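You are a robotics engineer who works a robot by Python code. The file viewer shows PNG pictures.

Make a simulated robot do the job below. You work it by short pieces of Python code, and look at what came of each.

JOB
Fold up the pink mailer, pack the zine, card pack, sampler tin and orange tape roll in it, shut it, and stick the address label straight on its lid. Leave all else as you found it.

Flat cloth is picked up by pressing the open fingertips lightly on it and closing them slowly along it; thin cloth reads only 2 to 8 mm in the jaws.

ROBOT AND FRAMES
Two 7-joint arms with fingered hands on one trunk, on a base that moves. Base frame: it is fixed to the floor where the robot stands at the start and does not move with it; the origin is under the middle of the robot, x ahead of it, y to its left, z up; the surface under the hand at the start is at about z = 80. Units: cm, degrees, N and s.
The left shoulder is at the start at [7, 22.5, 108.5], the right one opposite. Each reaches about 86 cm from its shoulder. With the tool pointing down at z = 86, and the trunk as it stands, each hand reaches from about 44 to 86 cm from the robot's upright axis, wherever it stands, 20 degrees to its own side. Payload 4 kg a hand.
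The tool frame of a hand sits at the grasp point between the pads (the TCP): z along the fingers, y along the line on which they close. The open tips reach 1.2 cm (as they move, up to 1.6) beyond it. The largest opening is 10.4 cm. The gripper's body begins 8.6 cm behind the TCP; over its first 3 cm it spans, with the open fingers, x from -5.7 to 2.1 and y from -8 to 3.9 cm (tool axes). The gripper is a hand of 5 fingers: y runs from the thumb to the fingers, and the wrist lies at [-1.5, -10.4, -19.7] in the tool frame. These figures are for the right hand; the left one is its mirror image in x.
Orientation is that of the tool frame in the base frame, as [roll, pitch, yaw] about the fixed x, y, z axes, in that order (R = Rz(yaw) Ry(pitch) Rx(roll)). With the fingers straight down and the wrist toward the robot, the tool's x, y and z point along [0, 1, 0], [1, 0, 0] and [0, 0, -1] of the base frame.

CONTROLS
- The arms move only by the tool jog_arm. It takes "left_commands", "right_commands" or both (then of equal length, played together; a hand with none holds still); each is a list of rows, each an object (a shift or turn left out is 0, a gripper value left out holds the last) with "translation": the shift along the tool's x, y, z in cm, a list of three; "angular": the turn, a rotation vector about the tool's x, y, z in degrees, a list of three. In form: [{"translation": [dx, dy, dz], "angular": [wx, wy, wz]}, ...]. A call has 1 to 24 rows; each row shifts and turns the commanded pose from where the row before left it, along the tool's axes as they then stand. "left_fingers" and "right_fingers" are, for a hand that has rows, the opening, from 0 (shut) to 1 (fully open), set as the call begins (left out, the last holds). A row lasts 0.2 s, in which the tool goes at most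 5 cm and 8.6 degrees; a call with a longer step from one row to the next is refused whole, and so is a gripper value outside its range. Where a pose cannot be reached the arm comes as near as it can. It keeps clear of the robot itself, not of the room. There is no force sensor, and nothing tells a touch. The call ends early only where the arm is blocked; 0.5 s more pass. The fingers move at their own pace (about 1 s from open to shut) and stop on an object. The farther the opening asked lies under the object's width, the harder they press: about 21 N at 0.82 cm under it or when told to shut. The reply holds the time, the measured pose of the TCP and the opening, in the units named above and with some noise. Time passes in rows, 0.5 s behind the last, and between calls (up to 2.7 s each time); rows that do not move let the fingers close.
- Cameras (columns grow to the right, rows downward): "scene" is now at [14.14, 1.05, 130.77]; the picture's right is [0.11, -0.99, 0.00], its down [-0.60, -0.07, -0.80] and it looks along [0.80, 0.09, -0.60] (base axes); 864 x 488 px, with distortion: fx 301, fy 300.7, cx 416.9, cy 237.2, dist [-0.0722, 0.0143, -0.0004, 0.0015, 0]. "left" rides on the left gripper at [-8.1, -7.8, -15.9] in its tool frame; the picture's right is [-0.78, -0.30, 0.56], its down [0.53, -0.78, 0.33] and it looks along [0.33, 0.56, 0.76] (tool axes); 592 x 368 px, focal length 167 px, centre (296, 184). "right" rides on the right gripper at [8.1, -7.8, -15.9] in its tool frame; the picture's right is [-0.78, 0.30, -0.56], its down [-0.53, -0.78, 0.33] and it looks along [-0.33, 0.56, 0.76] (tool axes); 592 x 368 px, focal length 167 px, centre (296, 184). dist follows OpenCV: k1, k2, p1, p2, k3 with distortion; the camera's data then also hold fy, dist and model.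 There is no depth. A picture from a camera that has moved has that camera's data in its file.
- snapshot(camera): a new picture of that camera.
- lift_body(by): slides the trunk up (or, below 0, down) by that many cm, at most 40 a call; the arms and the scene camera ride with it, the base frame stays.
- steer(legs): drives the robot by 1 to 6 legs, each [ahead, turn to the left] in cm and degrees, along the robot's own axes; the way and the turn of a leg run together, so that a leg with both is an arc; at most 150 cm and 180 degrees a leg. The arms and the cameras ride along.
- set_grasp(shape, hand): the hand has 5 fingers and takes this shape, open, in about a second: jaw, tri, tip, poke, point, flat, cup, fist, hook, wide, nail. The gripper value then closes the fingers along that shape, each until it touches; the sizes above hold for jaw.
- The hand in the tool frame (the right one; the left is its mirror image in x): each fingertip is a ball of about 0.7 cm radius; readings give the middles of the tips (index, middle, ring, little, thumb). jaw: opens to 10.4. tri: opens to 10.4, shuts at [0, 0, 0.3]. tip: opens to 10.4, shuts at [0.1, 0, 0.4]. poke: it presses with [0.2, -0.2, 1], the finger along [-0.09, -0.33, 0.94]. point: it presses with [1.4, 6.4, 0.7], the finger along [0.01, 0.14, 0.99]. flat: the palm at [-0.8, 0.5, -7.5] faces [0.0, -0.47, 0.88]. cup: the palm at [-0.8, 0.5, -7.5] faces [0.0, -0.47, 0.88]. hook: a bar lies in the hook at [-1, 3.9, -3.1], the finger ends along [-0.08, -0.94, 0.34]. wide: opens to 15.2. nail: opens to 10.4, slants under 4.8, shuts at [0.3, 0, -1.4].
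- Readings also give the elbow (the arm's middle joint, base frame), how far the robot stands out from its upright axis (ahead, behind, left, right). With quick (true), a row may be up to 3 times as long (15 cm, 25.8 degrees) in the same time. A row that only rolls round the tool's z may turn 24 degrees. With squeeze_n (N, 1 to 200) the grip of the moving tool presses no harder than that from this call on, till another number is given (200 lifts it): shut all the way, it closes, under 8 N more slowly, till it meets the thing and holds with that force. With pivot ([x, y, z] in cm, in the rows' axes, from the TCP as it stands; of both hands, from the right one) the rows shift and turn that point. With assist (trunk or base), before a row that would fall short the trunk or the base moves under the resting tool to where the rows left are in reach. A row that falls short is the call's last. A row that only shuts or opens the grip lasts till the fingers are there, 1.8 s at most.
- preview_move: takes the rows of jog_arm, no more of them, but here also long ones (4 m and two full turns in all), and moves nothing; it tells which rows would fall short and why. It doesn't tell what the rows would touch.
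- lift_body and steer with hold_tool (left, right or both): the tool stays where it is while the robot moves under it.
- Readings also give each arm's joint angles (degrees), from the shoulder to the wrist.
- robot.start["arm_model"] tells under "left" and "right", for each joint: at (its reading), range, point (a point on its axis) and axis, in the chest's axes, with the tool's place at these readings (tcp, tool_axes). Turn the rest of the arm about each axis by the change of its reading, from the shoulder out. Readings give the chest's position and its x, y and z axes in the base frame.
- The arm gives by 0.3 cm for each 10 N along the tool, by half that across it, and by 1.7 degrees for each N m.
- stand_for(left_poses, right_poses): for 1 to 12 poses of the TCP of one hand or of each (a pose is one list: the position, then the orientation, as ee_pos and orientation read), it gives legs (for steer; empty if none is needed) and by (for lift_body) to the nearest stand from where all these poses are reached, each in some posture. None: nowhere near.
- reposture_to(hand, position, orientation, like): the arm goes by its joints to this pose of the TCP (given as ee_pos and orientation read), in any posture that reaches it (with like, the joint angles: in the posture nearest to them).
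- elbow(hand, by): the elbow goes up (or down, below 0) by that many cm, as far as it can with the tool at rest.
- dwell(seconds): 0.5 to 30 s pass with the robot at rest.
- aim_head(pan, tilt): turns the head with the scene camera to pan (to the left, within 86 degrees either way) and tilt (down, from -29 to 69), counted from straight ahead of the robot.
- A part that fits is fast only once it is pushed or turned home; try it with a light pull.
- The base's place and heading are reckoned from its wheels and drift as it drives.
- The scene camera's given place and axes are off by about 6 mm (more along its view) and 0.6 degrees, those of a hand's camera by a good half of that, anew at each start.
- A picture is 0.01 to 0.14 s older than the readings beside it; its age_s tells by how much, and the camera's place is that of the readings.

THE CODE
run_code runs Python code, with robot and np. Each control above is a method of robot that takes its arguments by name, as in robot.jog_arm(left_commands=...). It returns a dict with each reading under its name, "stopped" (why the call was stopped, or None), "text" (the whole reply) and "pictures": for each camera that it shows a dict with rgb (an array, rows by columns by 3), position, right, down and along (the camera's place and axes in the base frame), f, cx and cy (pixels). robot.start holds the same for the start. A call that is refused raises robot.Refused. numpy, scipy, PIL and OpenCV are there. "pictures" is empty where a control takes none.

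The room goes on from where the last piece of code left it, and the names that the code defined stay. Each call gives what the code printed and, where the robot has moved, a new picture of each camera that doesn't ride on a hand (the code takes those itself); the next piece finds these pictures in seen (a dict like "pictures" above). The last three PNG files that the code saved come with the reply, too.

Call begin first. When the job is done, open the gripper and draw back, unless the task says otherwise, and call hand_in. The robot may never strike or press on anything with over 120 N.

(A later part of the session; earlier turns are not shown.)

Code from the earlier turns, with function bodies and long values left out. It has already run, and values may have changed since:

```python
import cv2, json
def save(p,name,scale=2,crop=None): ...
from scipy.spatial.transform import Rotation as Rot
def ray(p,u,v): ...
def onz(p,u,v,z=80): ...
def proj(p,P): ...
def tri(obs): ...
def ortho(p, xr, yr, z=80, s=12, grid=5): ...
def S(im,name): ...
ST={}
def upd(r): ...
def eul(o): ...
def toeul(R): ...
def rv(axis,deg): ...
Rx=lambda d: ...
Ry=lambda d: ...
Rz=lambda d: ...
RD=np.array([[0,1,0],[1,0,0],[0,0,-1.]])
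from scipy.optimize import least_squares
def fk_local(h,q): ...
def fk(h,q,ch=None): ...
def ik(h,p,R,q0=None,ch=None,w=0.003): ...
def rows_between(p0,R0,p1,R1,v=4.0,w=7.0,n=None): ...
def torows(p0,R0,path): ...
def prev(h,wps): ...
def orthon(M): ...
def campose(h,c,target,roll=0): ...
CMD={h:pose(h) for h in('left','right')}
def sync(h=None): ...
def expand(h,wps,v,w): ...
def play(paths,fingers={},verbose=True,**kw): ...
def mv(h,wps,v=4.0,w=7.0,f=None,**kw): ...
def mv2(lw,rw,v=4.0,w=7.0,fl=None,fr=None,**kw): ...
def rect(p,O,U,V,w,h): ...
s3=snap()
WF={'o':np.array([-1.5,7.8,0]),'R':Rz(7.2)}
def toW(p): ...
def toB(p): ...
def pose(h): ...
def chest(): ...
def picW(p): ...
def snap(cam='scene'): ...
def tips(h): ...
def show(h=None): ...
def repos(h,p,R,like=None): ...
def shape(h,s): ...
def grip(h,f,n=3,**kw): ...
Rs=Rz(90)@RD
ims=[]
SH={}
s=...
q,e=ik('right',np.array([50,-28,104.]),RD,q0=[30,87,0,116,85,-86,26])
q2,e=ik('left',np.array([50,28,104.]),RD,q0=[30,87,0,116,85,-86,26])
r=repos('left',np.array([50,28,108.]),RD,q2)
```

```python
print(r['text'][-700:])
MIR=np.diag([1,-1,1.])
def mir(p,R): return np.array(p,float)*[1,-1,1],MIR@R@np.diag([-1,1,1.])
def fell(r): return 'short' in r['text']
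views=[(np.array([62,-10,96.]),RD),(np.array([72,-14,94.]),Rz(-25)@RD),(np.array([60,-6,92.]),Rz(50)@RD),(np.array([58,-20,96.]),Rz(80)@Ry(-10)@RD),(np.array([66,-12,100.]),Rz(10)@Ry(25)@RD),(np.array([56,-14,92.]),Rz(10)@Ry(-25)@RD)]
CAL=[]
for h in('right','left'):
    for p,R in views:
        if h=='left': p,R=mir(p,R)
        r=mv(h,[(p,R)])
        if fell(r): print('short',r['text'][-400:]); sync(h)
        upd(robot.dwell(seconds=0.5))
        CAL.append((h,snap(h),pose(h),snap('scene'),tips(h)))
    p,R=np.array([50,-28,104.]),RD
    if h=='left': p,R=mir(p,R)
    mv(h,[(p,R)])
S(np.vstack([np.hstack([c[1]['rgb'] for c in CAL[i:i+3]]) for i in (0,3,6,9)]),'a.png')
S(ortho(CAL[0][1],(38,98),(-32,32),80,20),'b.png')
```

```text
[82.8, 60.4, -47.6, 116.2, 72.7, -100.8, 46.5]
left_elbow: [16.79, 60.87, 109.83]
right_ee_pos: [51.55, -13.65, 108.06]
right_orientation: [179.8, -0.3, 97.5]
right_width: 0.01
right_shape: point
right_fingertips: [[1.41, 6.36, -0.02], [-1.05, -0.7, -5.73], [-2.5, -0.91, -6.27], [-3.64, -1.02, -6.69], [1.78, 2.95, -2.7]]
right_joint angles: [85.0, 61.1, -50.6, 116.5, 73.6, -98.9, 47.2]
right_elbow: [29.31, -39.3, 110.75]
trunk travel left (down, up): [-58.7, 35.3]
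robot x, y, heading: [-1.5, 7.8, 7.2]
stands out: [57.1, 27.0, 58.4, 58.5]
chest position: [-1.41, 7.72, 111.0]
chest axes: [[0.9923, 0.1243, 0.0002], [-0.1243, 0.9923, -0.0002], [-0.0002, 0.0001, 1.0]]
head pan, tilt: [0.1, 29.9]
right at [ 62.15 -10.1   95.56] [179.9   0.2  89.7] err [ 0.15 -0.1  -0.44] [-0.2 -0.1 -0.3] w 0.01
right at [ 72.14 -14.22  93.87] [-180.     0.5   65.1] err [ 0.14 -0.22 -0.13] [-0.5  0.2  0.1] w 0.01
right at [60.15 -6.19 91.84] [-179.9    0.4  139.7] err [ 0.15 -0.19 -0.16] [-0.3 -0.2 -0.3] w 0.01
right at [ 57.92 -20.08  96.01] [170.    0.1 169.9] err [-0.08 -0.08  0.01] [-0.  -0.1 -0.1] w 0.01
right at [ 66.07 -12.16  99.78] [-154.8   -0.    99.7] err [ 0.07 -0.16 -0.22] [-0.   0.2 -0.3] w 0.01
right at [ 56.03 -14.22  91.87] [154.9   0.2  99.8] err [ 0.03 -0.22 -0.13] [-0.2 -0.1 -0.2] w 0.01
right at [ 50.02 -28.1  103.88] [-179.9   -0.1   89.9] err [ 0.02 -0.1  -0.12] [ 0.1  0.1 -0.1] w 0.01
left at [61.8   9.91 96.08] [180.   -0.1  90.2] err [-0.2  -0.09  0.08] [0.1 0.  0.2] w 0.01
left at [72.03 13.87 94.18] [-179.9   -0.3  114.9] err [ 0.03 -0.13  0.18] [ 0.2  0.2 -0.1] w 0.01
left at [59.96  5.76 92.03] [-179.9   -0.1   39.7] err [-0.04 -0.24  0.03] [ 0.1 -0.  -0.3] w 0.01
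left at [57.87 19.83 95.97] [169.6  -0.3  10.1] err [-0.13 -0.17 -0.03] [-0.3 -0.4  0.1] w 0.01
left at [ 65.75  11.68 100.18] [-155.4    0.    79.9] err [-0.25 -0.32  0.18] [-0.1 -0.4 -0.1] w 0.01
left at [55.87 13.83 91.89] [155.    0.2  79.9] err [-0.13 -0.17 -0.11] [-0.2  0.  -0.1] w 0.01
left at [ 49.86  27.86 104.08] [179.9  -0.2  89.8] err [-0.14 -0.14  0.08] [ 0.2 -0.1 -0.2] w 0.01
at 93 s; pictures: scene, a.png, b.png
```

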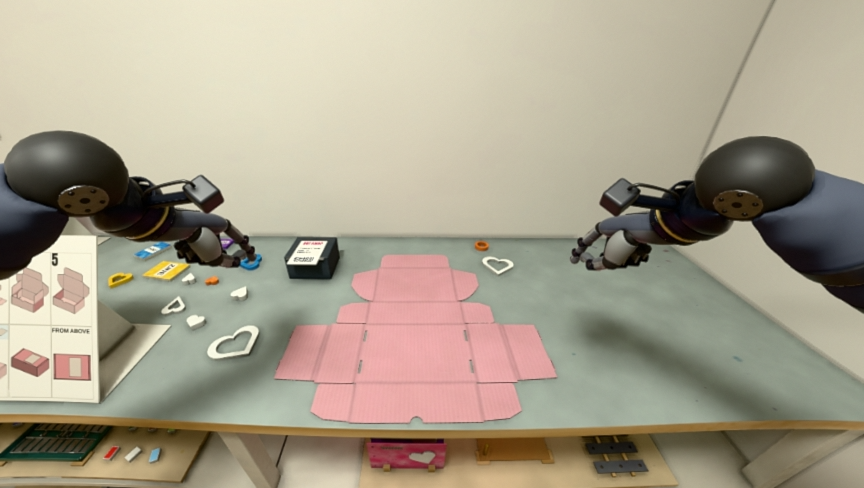

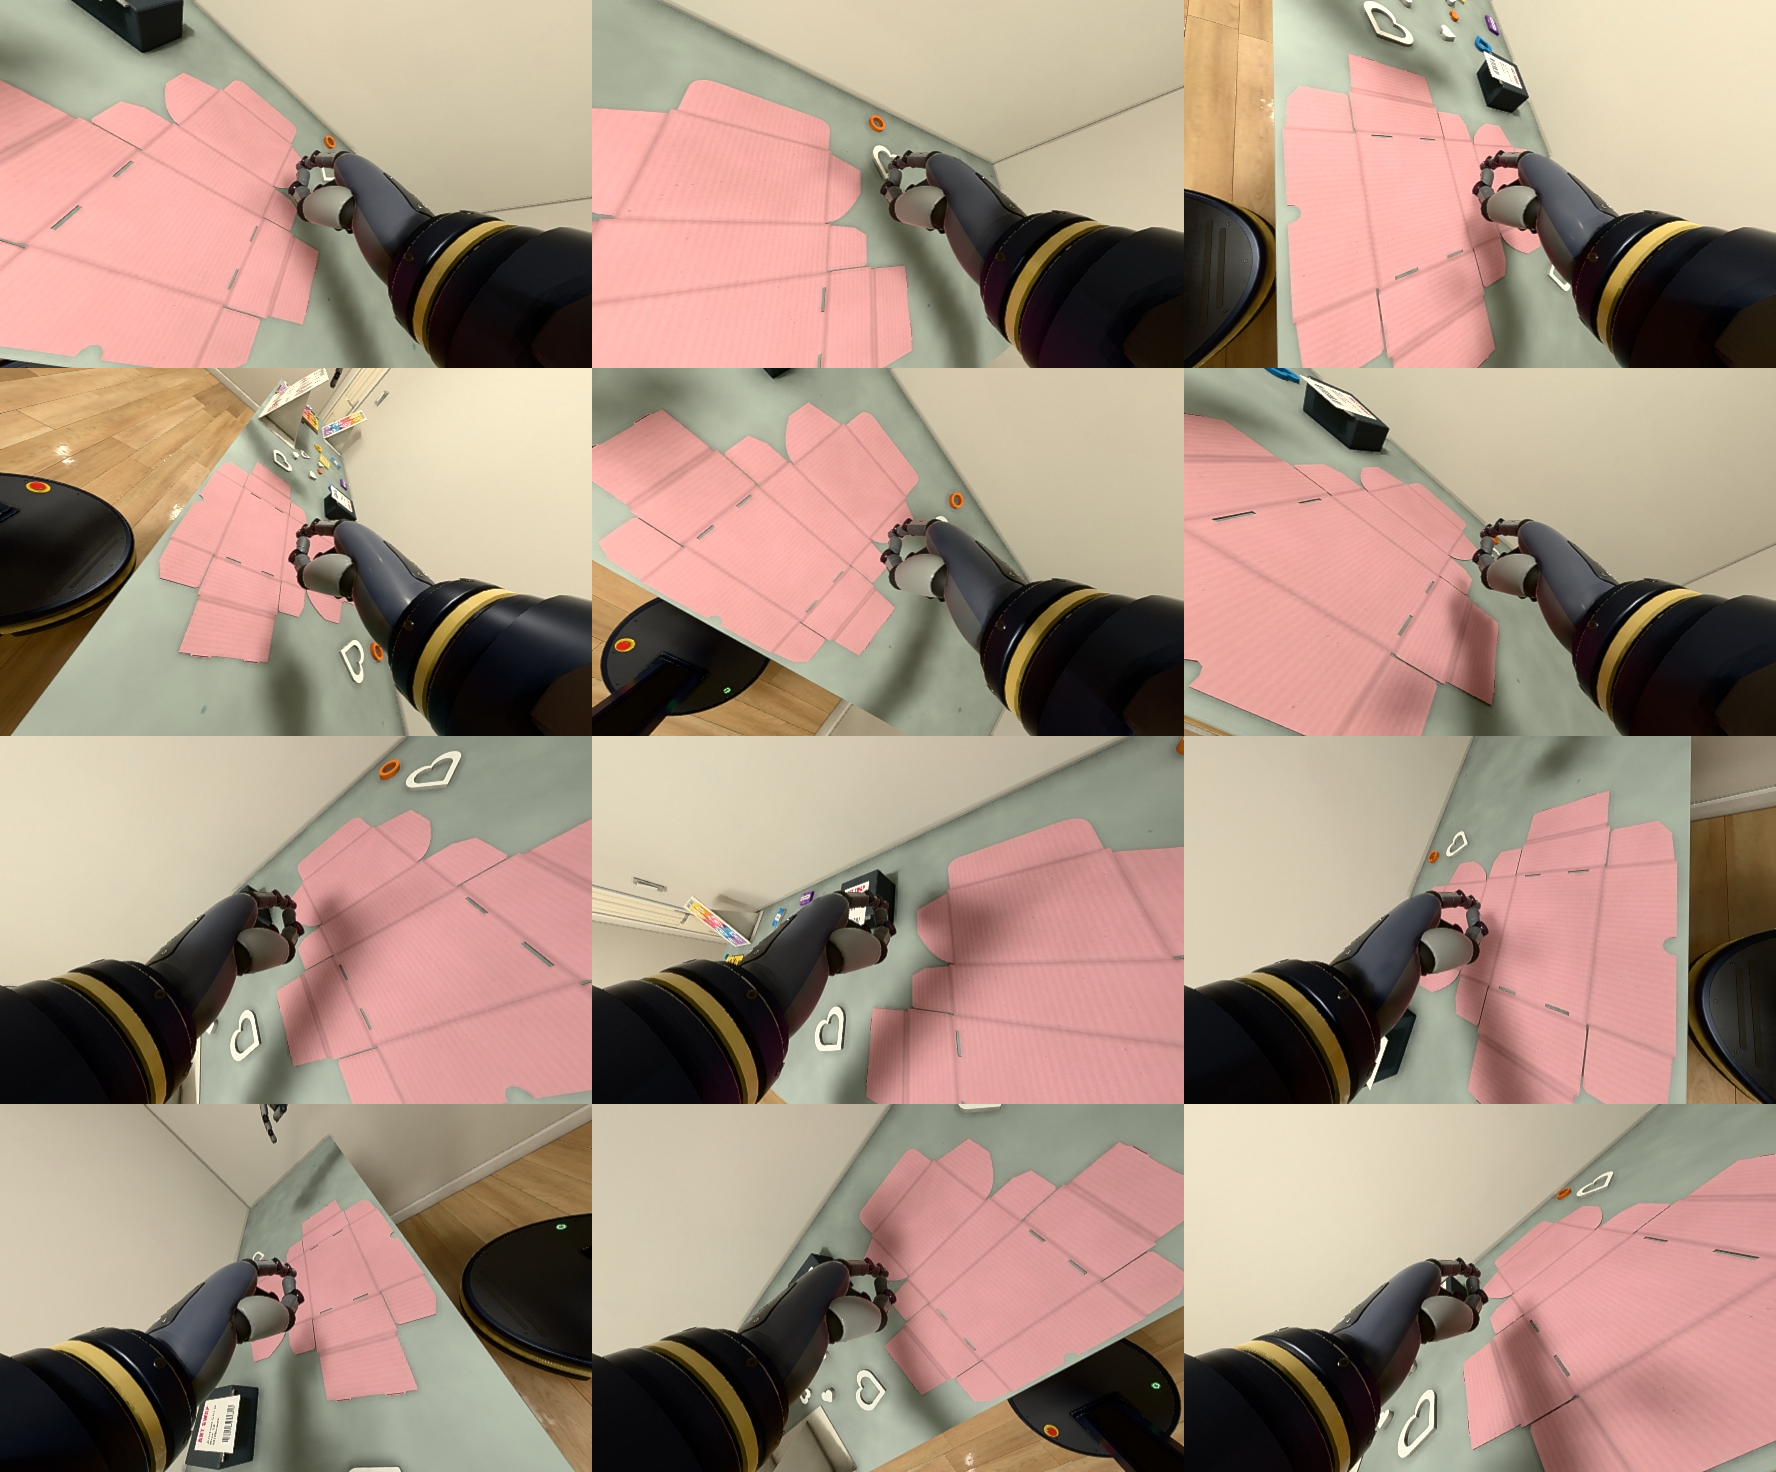

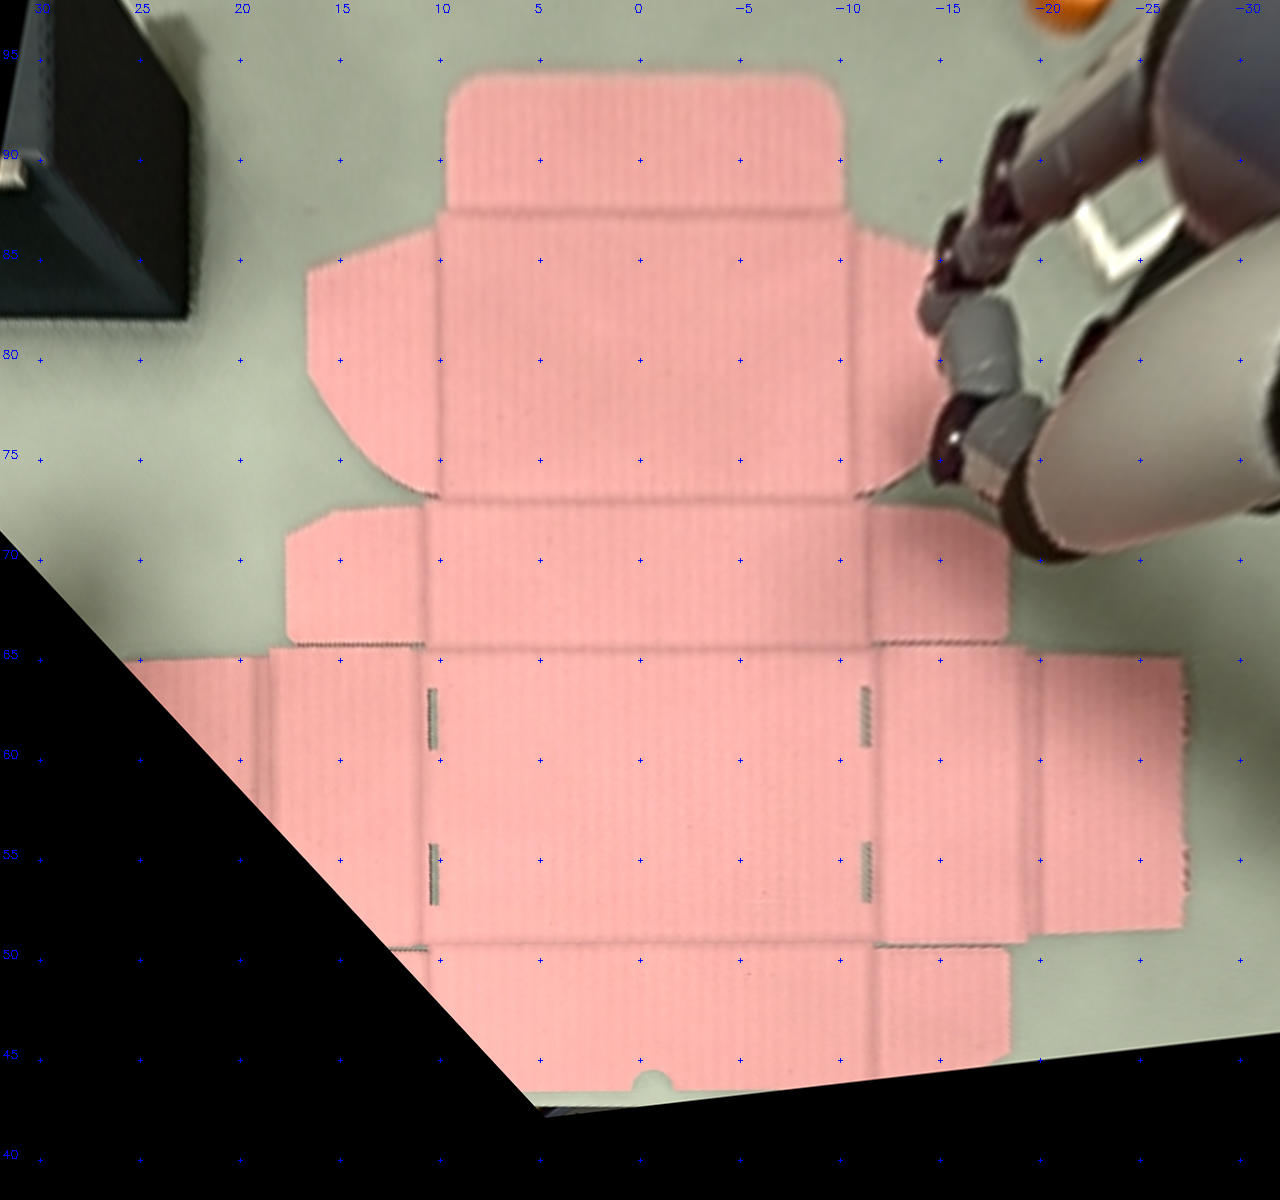

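```python
def chan(im):
    im=im.astype(np.float32); return np.clip((im[...,0]-im[...,1])/(im[...,0]+im[...,1]+20),-0.02,0.13)
def patch(p,c,rad,z=80.15,s=20):
    return ortho(p,(c[0]-rad,c[0]+rad-1e-6),(c[1]-rad,c[1]+rad-1e-6),z,s,0)
feat=[(62.1,10.4),(54.3,10.3),(62.2,-11.3),(54.4,-11.4),(44.2,-0.6),(94,9.3),(94,-9.6),(84.5,16.6),(71.8,16.6),(73.3,11.5),(65.5,17.8),(65.1,-27.1),(51.6,-27.1),(50.8,-18.8),(45,-18),(87,10),(87,-10.4),(65,26.3),(51.4,26.3),(50.6,17.7),(45,17),(84.5,-17.2),(71.8,-17.4),(65.6,-18.6)]
pics=[(c[0],c[1]) for c in CAL]+[('scene',CAL[0][3]),('scene',CAL[6][3]),('scene',picW(s3) if False else picW(s3))]
upd(robot.aim_head(pan=20,tilt=55)); pics.append(('scene',snap()))
upd(robot.aim_head(pan=-20,tilt=40)); pics.append(('scene',snap()))
upd(robot.aim_head(pan=0,tilt=45)); pics.append(('scene',snap()))
ref=pics[-1][1]
obs=[]
for j,c in enumerate(feat):
    # template from the head camera (sees everything)
    t=chan(patch(ref,c,2.2))
    for i,(h,p) in enumerate(pics):
        uv=proj(p,[c[0],c[1],80.15])[0]
        H,Wd=p['rgb'].shape[:2]
        if not(12<uv[0]<Wd-12 and 12<uv[1]<H-12): continue
        a=patch(p,c,3.7)
        if (a[20:-20,20:-20].max(-1)<70).mean()>0.02: continue
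        m=cv2.matchTemplate(chan(a),t,cv2.TM_CCOEFF_NORMED); _,mx,_,loc=cv2.minMaxLoc(m)
        if mx<0.8 or min(loc)==0 or max(loc)==m.shape[0]-1: continue
        P=[c[0]-(loc[1]-30)/20,c[1]-(loc[0]-30)/20,80.15]
        obs.append((i,j,*proj(p,P)[0],mx))
obs=np.array(obs); print(len(obs),np.bincount(obs[:,0].astype(int)))
def corr(p,d):
    q=dict(p); Rc=np.stack([p['right'],p['down'],p['along']],1)
    q['position']=p['position']+Rc@d[:3]; Rn=Rc@Rot.from_rotvec(np.radians(d[3:6])).as_matrix()
    q['right'],q['down'],q['along']=Rn.T; return q
names=['left','right','scene']
def res(x):
    D={n:x[6*k:6*k+6] for k,n in enumerate(names)}; z=x[18]; F=x[19:].reshape(-1,2); out=[]
    for i,(h,p) in enumerate(pics):
        o=obs[obs[:,0]==i]
        if len(o)==0: continue
        P=np.c_[F[o[:,1].astype(int)],np.full(len(o),z)]
        out.append(((proj(corr(p,D[h]),P)-o[:,2:4])/0.6).ravel())
    out.append(x[:18]/np.array([.3,.3,.3,.35,.35,.35]*2+[.5,.5,.8,.6,.6,.6]))
    out.append((F-np.array(feat)).ravel()/5)
    return np.concatenate(out)
x0=np.r_[np.zeros(18),80.15,np.array(feat).ravel()]
sol=least_squares(res,x0,loss='soft_l1')
print('rms before',np.sqrt(np.mean(res(x0)**2))*.6,'after',np.sqrt(np.mean(sol.fun**2))*.6)
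DC={n:sol.x[6*k:6*k+6] for k,n in enumerate(names)}; print(DC,sol.x[18]); print(sol.x[19:].reshape(-1,2)[:5])
def snap(cam='scene'): return corr(picW(robot.snapshot(camera=cam)['pictures'][cam]),DC[cam])
zt=sol.x[18]
acc=[ortho(corr(p,DC[h]),(40,98),(-30,30),zt,22,0) for h,p in pics[:12]]
st=np.array(acc).astype(float); ok=(st.max(-1)>110)
st[~ok]=np.nan
im=np.nan_to_num(np.nanmedian(st,0)).astype(np.uint8)
for x in range(40,98,5):
    for y in range(-30,31,5):
        cv2.drawMarker(im,(int((30-y)*22),int((98-x)*22)),(0,0,255),cv2.MARKER_CROSS,5,1)
S(im,'a.png')
```

```text
323 [16  9 14 16 18 16 15 10 15 16 20 17 21 24 24 24 24 24]
rms before 2.930681765936261 after 0.3257102970302403
{'left': array([ 0.1 , -0.13, -0.11, -0.2 , -0.1 ,  0.02]), 'right': array([ 0.14,  0.12, -0.92, -0.29,  0.02, -0.47]), 'scene': array([ 0.28, -0.16,  1.19, -0.06,  0.3 , -0.26])} 80.26823374045772
[[ 62.09   9.53]
 [ 54.53   9.44]
 [ 62.34 -11.75]
 [ 54.7  -11.87]
 [ 44.52  -1.24]]
code15:51: RuntimeWarning: All-NaN slice encountered
  im=np.nan_to_num(np.nanmedian(st,0)).astype(np.uint8)
at 97 s; pictures: scene, a.png
```

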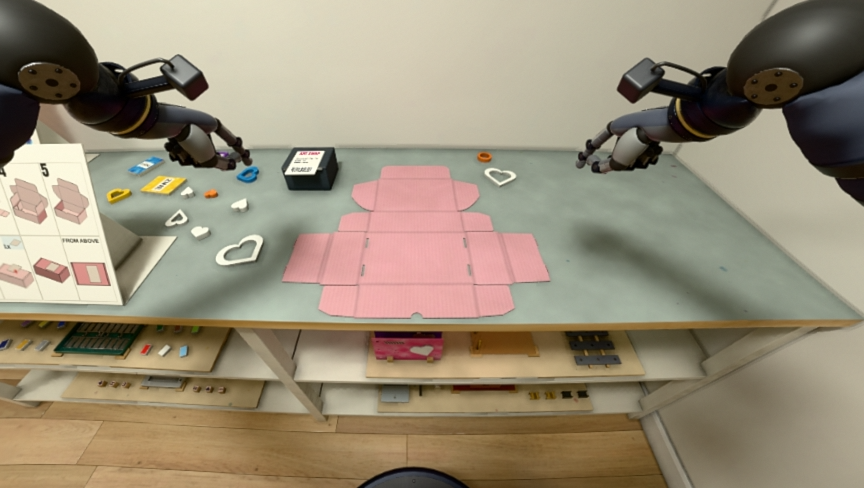

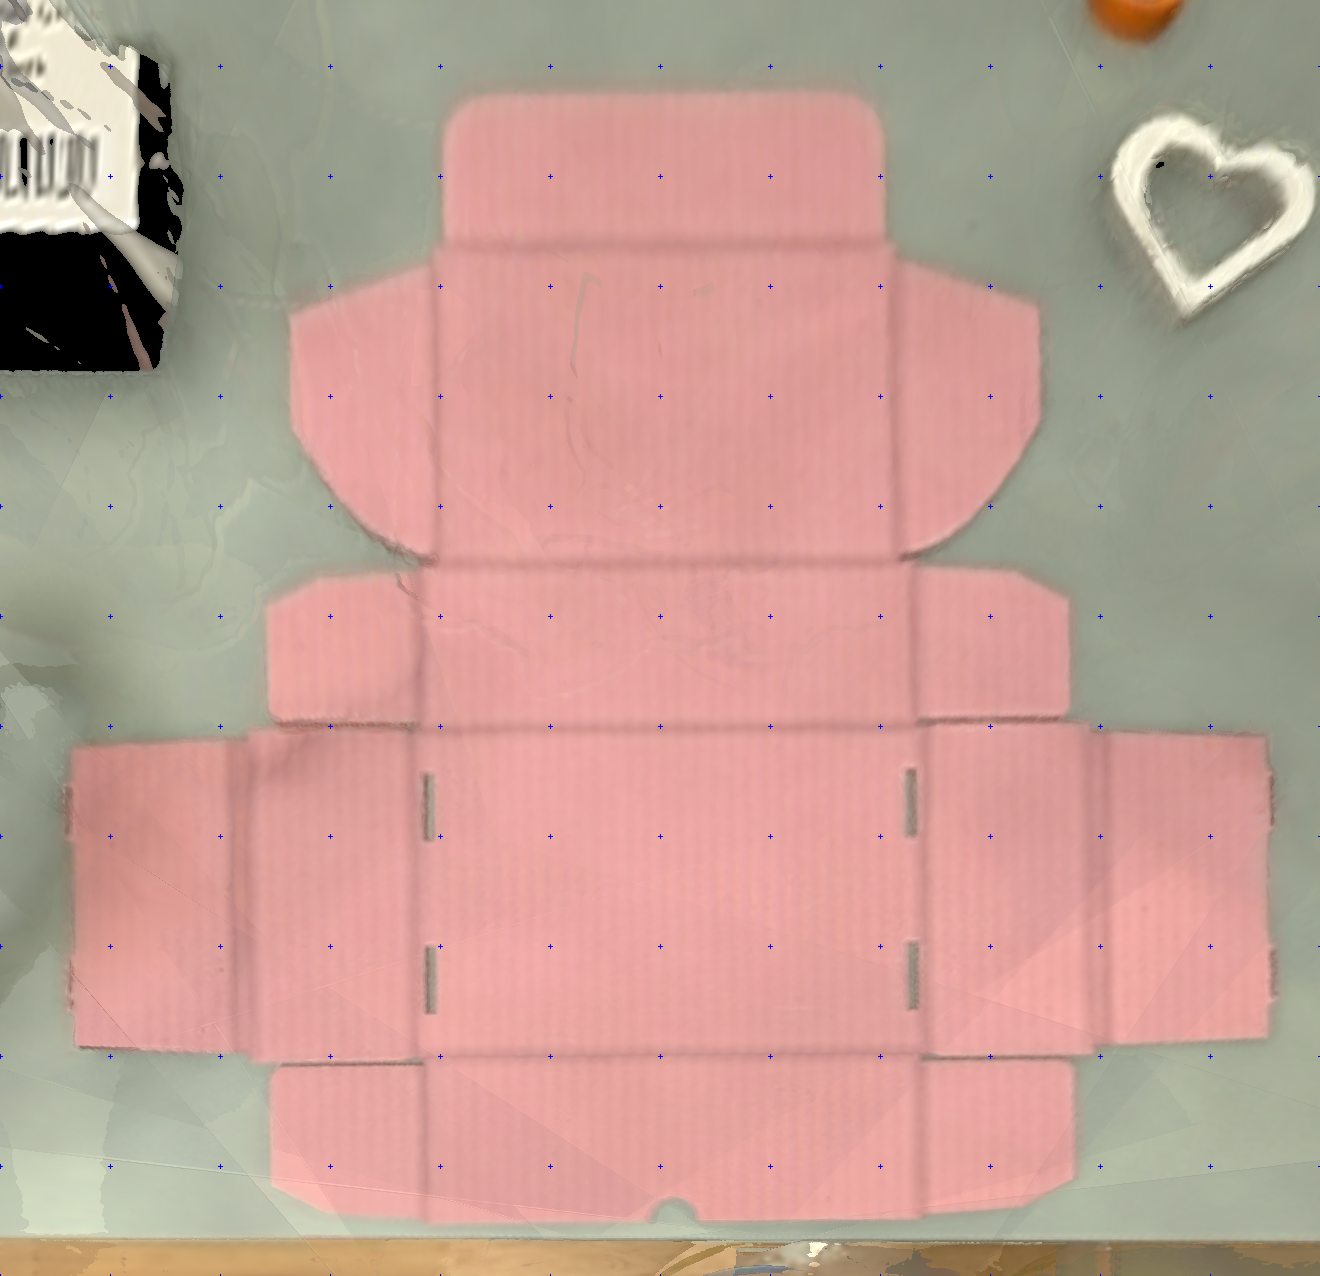

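```python
def play(paths,fingers={},verbose=True,**kw):
    n=max(len(x) for x in paths.values())
    paths={h:x+[x[-1]]*(n-len(x)) for h,x in paths.items()}
    i=0; r=None
    while i<n:
        args={}
        for h,x in paths.items():
            seg=x[i:i+24]
            args[h+'_commands']=torows(*CMD[h],seg)
            if i==0 and fingers.get(h) is not None: args[h+'_fingers']=float(fingers[h])
        r=upd(robot.jog_arm(**args,**kw))
        for h,x in paths.items(): CMD[h]=x[i:i+24][-1]
        extra=[l for l in r['text'].split('\n') if not any(l.startswith(k) for k in('time','left_','right_','trunk travel','robot x','stands out','chest ','head pan','left joints allow','right joints allow'))]
        if extra: print('NOTE:',extra)
        if r['stopped'] or 'short' in r['text']:
            print('STOPPED:',r['stopped']); r['bad']=True
            for h in paths: sync(h)
            break
        i+=24
    if verbose:
        for h,x in paths.items():
            p,R=pose(h); e=p-x[-1][0]; ea=np.degrees(Rot.from_matrix(R@x[-1][1].T).as_rotvec())
            print(h,'at',p,toeul(R).round(1),'err',e,ea.round(1),'w',ST[h+'_width'])
    return r
def prev(h,wps):
    p,R=CMD[h]; out=[]
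    for wp in wps:
        p=np.array(wp[0],float) if wp[0] is not None else p
        R=wp[1] if len(wp)>1 and wp[1] is not None else R
        out.append((p,R))
    if len(out)>24: out=[out[int(round(i))] for i in np.linspace(0,len(out)-1,24)]
    t=robot.preview_move(**{h+'_commands':torows(*CMD[h],out)})['text']
    return t.split('\n')[0]
Rs=Rz(90)@RD
print(prev('right',[(np.array([42,-3,116.]),Rs)]))
r=mv('right',[(np.array([42,-3,116.]),Rs)])
upd(robot.aim_head(pan=-8,tilt=15))
ims=[];SP={}
def shot(name):
    upd(robot.dwell(seconds=1)); a=snap(); b=snap('right'); SP[name]=(a,b,pose('right'),np.array(ST['right_fingertips'])); print(name,ST['right_width'],ST['right_fingertips'])
    im=cv2.resize(a['rgb'][150:350,310:510].copy(),None,fx=2.6,fy=2.6,interpolation=cv2.INTER_CUBIC); cv2.putText(im,name,(5,20),0,.7,(255,0,0),2); ims.append(im)
shot('point')
shape('right','poke'); shot('poke')
shape('right','nail'); grip('right',0.42,verbose=False); shot('nail4')
grip('right',0.0,verbose=False); shot('nail0')
shape('right','tip'); grip('right',0.0,verbose=False); shot('tip0')
shape('right','jaw'); grip('right',0.0,verbose=False); shot('jaw0')
S(np.vstack([np.hstack(ims[:3]),np.hstack(ims[3:])]),'a.png')
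```

```text
every row is in reach
right at [ 42.09  -3.08 115.76] [-179.9   -0.1 -180. ] err [ 0.09 -0.08 -0.24] [-0.1  0.1  0. ] w 0.01
point 0.01 [[1.41, 6.36, -0.02], [-1.05, -0.7, -5.73], [-2.5, -0.91, -6.27], [-3.64, -1.02, -6.69], [1.78, 2.95, -2.7]]
poke 0.01 [[0.28, 0.16, 0.29], [-0.93, -0.39, -4.66], [-2.57, -0.72, -5.47], [-3.69, -0.87, -6.16], [0.53, -0.37, -4.17]]
nail4 4.27 [[0.1, 2.92, -1.41], [-0.93, -0.39, -4.66], [-2.57, -0.72, -5.47], [-3.65, -0.75, -6.21], [0.17, -3.02, -1.57]]
nail0 0.0 [[0.45, 0.3, -1.46], [-0.97, -0.33, -5.69], [-2.52, -0.6, -6.39], [-3.58, -0.6, -6.96], [0.24, -0.69, -1.52]]
tip0 0.0 [[0.17, 0.22, 0.3], [-0.74, -0.38, -5.45], [-2.54, -0.61, -6.15], [-3.55, -0.76, -6.68], [-0.12, -0.76, 0.39]]
jaw0 0.0 [[0.76, 0.47, 0.35], [-1.21, 0.23, 0.27], [-2.86, 0.4, 0.0], [-4.2, 0.46, -1.21], [-0.14, 0.01, 0.07]]
at 129 s; pictures: scene, a.png
```

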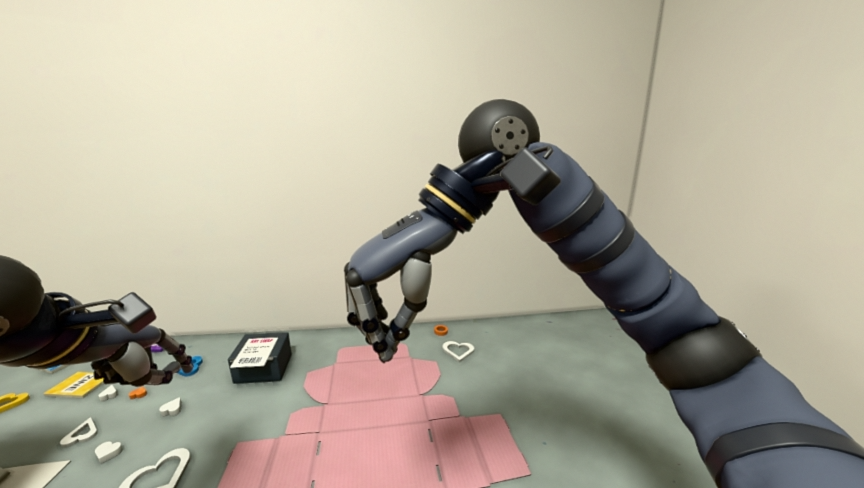

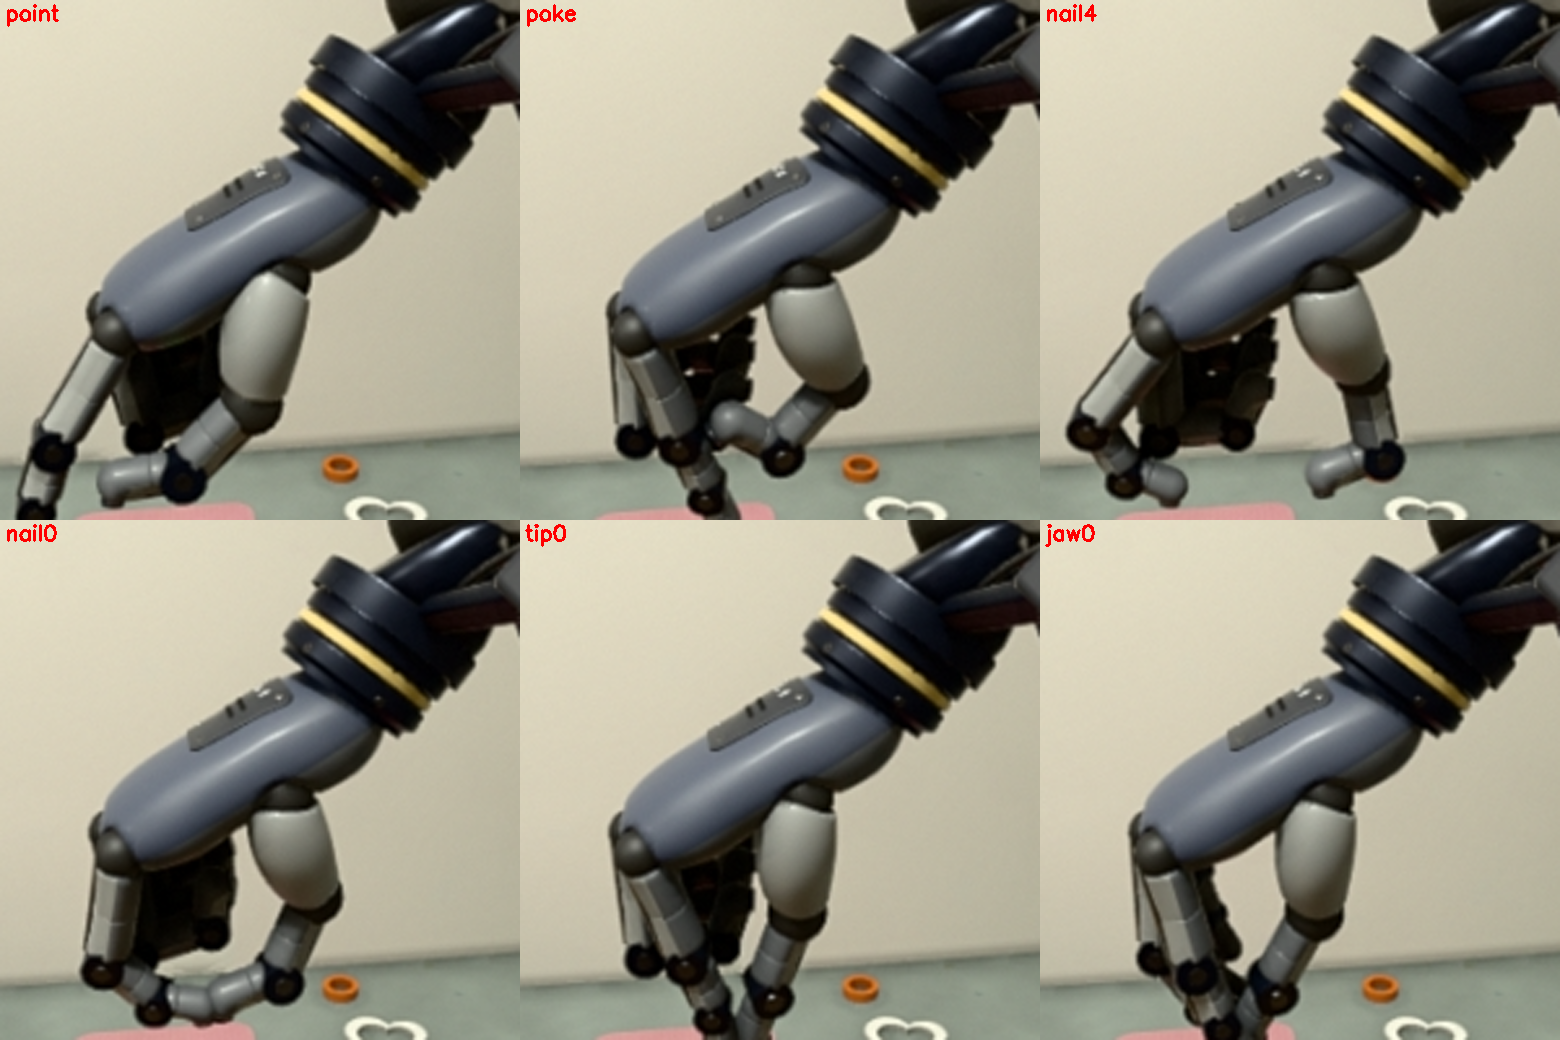

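```python
upd(robot.aim_head(pan=0,tilt=45))
shape('right','nail'); grip('right',0.42,verbose=False)
Rn=Rz(90)@Ry(-3)@RD
print(Rn)
r=mv('right',[(np.array([52,-25,104.]),Rs),(np.array([57.3,-36,88.]),Rn),(np.array([57.3,-36,81.]),Rn)])
for z in np.arange(80.2,78.6,-0.2):
    mv('right',[(np.array([57.3,-36,z]),Rn)],verbose=False)
    t=tips('right'); print(round(z,2),pose('right')[0],'idx',t[0],'th',t[4],ST['right_fingertips'][4],ST['right_fingertips'][0])
    if pose('right')[0][2]-z>0.35: break
a=snap('right'); save(a,'a.png',4,(170,100,420,330))
```

```text
[[-1.    0.    0.  ]
 [ 0.    1.    0.05]
 [ 0.    0.05 -1.  ]]
right at [ 57.11 -36.36  80.9 ] [177.2  -0.2 180. ] err [-0.19 -0.36 -0.1 ] [-0.2  0.2  0. ] w 4.44
80.2 [ 57.22 -36.21  80.22] idx [ 57.15 -33.41  81.75] th [ 57.17 -39.25  81.58] [0.06, -2.97, -1.52] [0.08, 2.87, -1.38]
80.0 [ 57.11 -36.28  79.93] idx [ 57.04 -33.49  81.46] th [ 57.06 -39.33  81.29] [0.06, -2.97, -1.52] [0.08, 2.87, -1.38]
79.8 [ 57.16 -36.2   79.76] idx [ 57.09 -33.41  81.29] th [ 57.11 -39.25  81.12] [0.06, -2.97, -1.52] [0.08, 2.87, -1.38]
79.6 [ 57.32 -36.24  79.49] idx [ 57.25 -33.45  81.02] th [ 57.27 -39.29  80.85] [0.06, -2.97, -1.52] [0.08, 2.87, -1.38]
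79.4 [ 57.25 -36.23  79.6 ] idx [ 57.18 -33.43  81.12] th [ 57.2  -39.27  80.97] [0.06, -2.97, -1.52] [0.08, 2.87, -1.38]
79.2 [ 57.27 -36.23  79.57] idx [ 57.19 -33.43  81.08] th [ 57.2  -39.27  80.95] [0.06, -2.97, -1.52] [0.08, 2.87, -1.38]
at 140 s; pictures: scene, a.png
```

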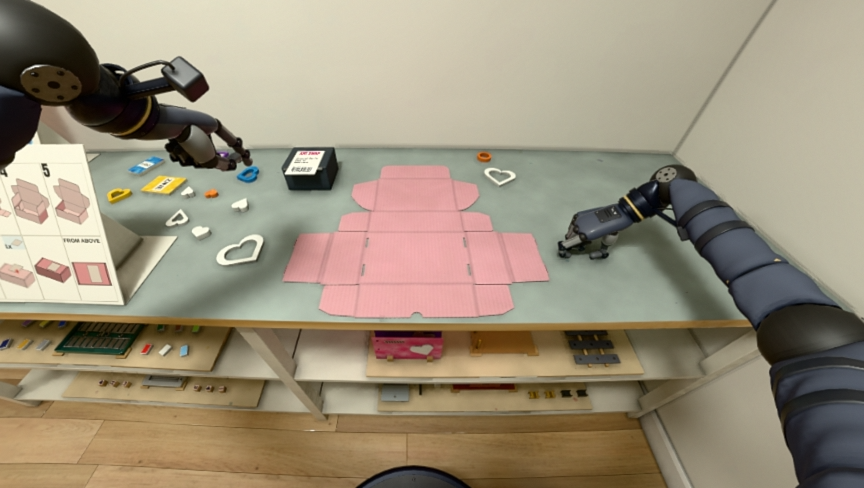

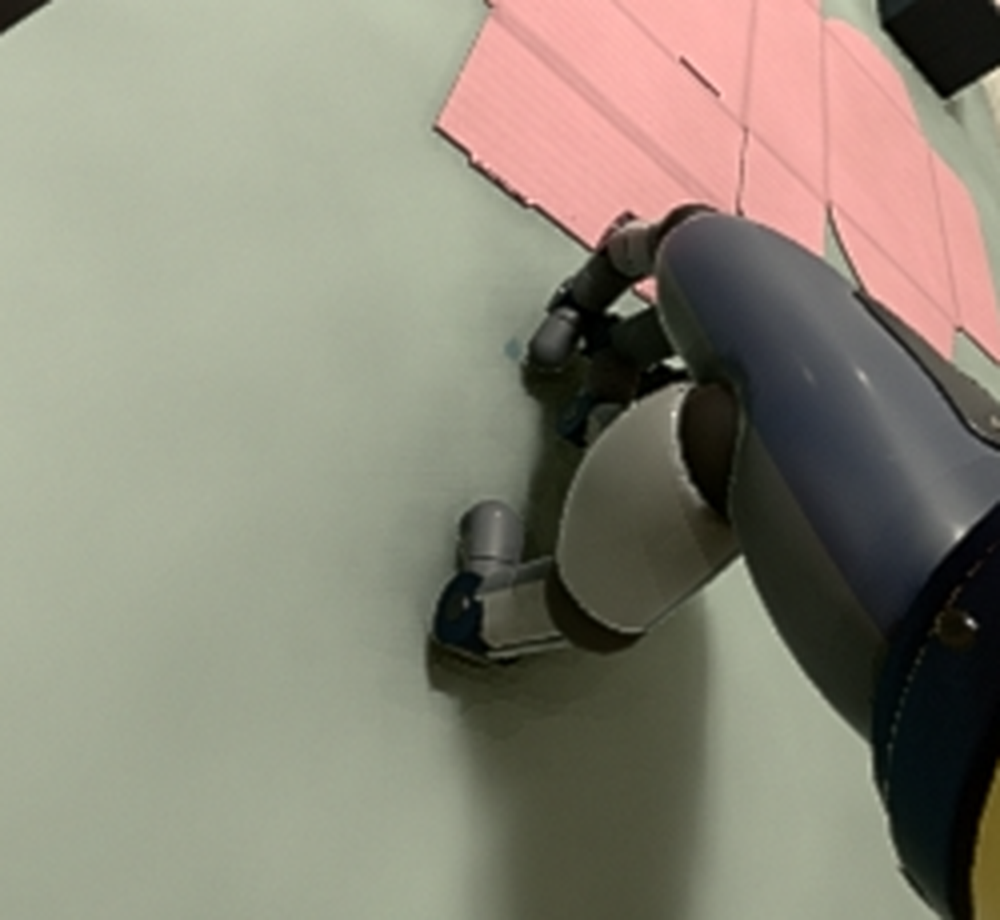

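```python
mv('right',[(np.array([57.3,-36,84]),Rn)],verbose=False)
shape('left','poke'); upd(robot.dwell(seconds=1))
def ft(h,i): return np.array(ST[h+'_fingertips'][i],float)
def at(h,i,P,R,off=None): 
    return (np.array(P,float)-R@(ft(h,i) if off is None else np.array(off,float)),R)
RL=Rz(-70)@RD
wl=[at('left',0,[47,7,90],RL),at('left',0,[46.5,7,82],RL)]
print(prev('left',wl)); mv('left',wl)
for z in [81.2,81.0,80.8,80.6]:
    mv('left',[at('left',0,[46.5,7,z],RL)],verbose=False); print(z,tips('left')[0],ft('left',0))
wr=[at('right',4,[47.3,-21,85],Rn),at('right',4,[47.3,-21,81.6],Rn)]
print(prev('right',wr)); mv('right',wr)
mv('right',[at('right',4,[47.3,-21,80.85],Rn)],v=0.5); print(tips('right')[[0,4]])
a=snap('right'); save(a,'a.png',4,(170,100,420,330))
```

```text
every row is in reach
left at [46.49  7.11 82.32] [-179.9   -0.1   19.9] err [-0.12 -0.03 -0.04] [ 0.1 -0.1 -0.1] w 0.01
81.2 [46.39  6.98 81.27] [-0.15  0.09  0.36]
81.0 [46.38  6.89 81.21] [-0.15  0.09  0.36]
80.8 [46.35  6.84 81.26] [-0.2   0.07  0.27]
80.6 [46.39  6.95 81.3 ] [-0.27 -0.13  0.22]
every row is in reach
right at [ 47.08 -18.22  80.22] [177.2  -0.2 179.9] err [-0.28 -0.27 -0.02] [-0.2  0.2 -0.1] w 4.44
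right at [ 47.17 -18.21  79.44] [177.1  -0.1 179.9] err [-0.19 -0.25 -0.05] [-0.1  0.1 -0.1] w 4.44
[[ 47.1  -15.41  80.96]
 [ 47.11 -21.25  80.81]]
at 151 s; pictures: scene, a.png
```

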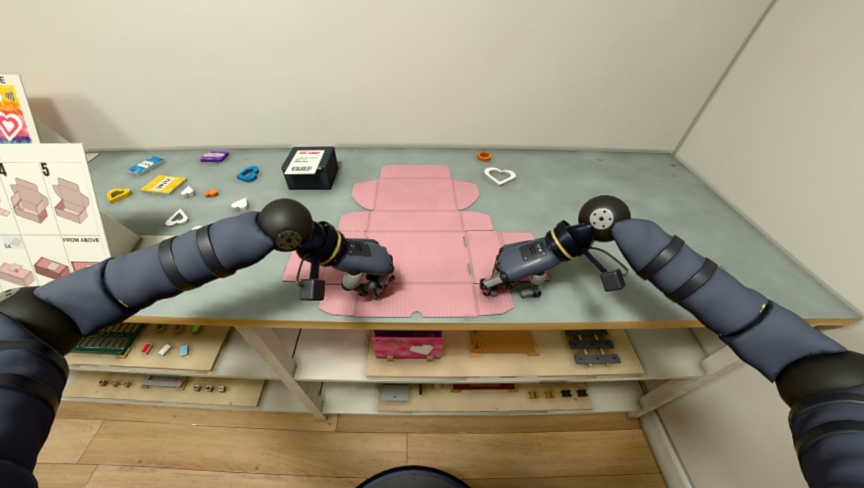

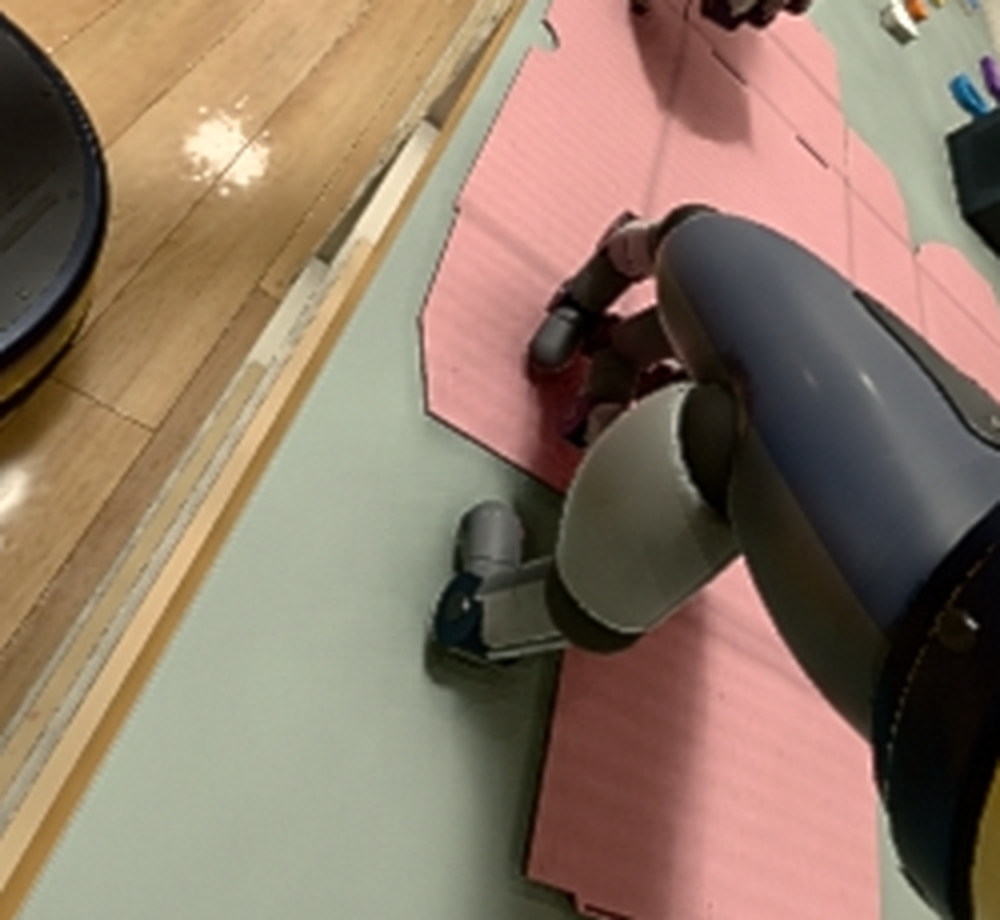

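```python
mv('left',[(CMD['left'][0]+[0,0,0.3],)],verbose=False)
Rn=Rz(90)@Ry(-8)@RD
mv('right',[at('right',4,[47.3,-20.8,81.3],Rn)],v=0.5)
for z in [81.0,80.8,80.6]:
    mv('right',[at('right',4,[47.3,-20.8,z],Rn)],verbose=False); print(z,tips('right')[[4,0]].ravel())
ims=[]
for y in [-19.6,-18.9,-18.2]:
    mv('right',[at('right',4,[47.3,y,80.7],Rn)],v=0.35,verbose=False); print(y,tips('right')[[4,0]].ravel())
    a=snap('right'); ims.append(cv2.resize(a['rgb'][130:300,240:380].copy(),None,fx=4,fy=4,interpolation=cv2.INTER_CUBIC))
S(np.hstack(ims),'a.png')
```

```text
right at [ 47.33 -17.95  80.15] [172.2  -0.2 179.6] err [-0.03 -0.31 -0.06] [-0.2  0.2 -0.4] w 4.38
81.0 [ 47.13 -21.13  81.    47.15 -15.31  81.55]
80.8 [ 47.27 -21.04  80.78  47.28 -15.22  81.33]
80.6 [ 47.28 -21.02  80.77  47.28 -15.2   81.3 ]
-19.6 [ 47.26 -20.02  80.89  47.26 -14.2   81.42]
-18.9 [ 47.13 -19.28  80.85  47.26 -13.47  81.38]
-18.2 [ 47.29 -18.58  80.82  47.33 -12.7   81.28]
at 157 s; pictures: scene, a.png
```

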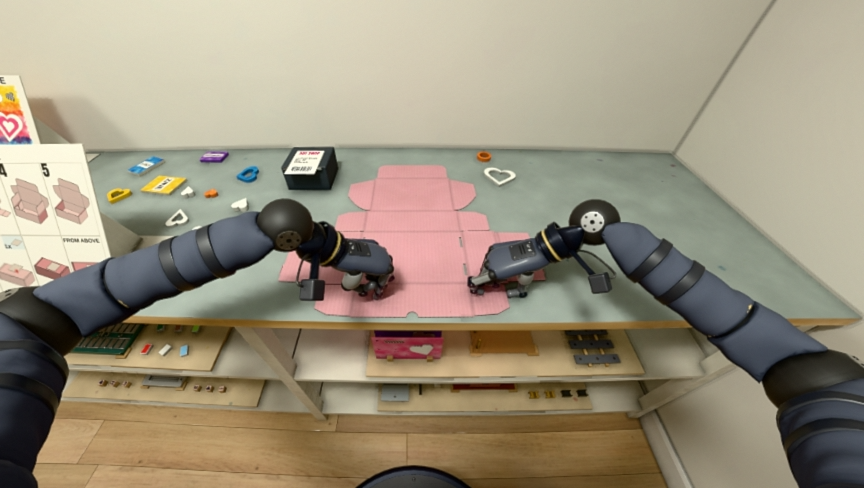

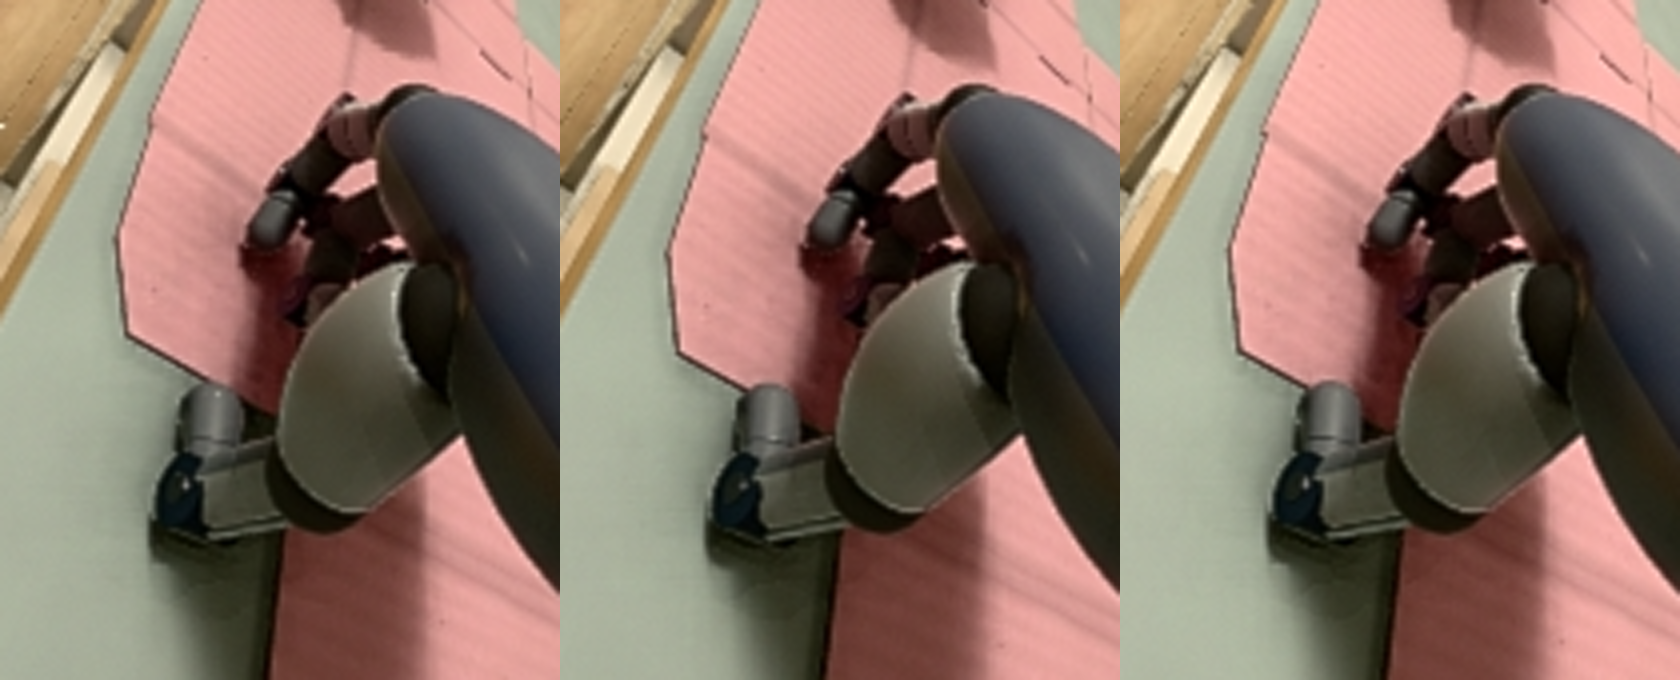

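```python
print(tips('left')[0],pose('left')[0]-CMD['left'][0])
ims=[]
def crop(a,box=(240,130,380,300),s=4): return cv2.resize(a['rgb'][box[1]:box[3],box[0]:box[2]].copy(),None,fx=s,fy=s,interpolation=cv2.INTER_CUBIC)
for y,z in [(-18.3,81.3),(-18.1,82.0),(-17.7,83)]:
    mv('right',[at('right',4,[47.3,y,z],Rn)],v=0.35,verbose=False); print(y,tips('right')[[4,0]].ravel())
    ims.append(crop(snap('right')))
S(np.hstack(ims),'a.png')
save(snap('left'),'b.png',2.5)
```

```text
[46.48  6.82 81.2 ] [-0.11 -0.06  0.37]
-18.3 [ 47.26 -18.71  81.28  47.29 -12.83  81.77]
-18.1 [ 47.22 -18.46  81.79  47.26 -12.59  82.28]
-17.7 [ 47.05 -18.05  82.72  47.19 -12.25  83.3 ]
at 160 s; pictures: scene, a.png, b.png
```

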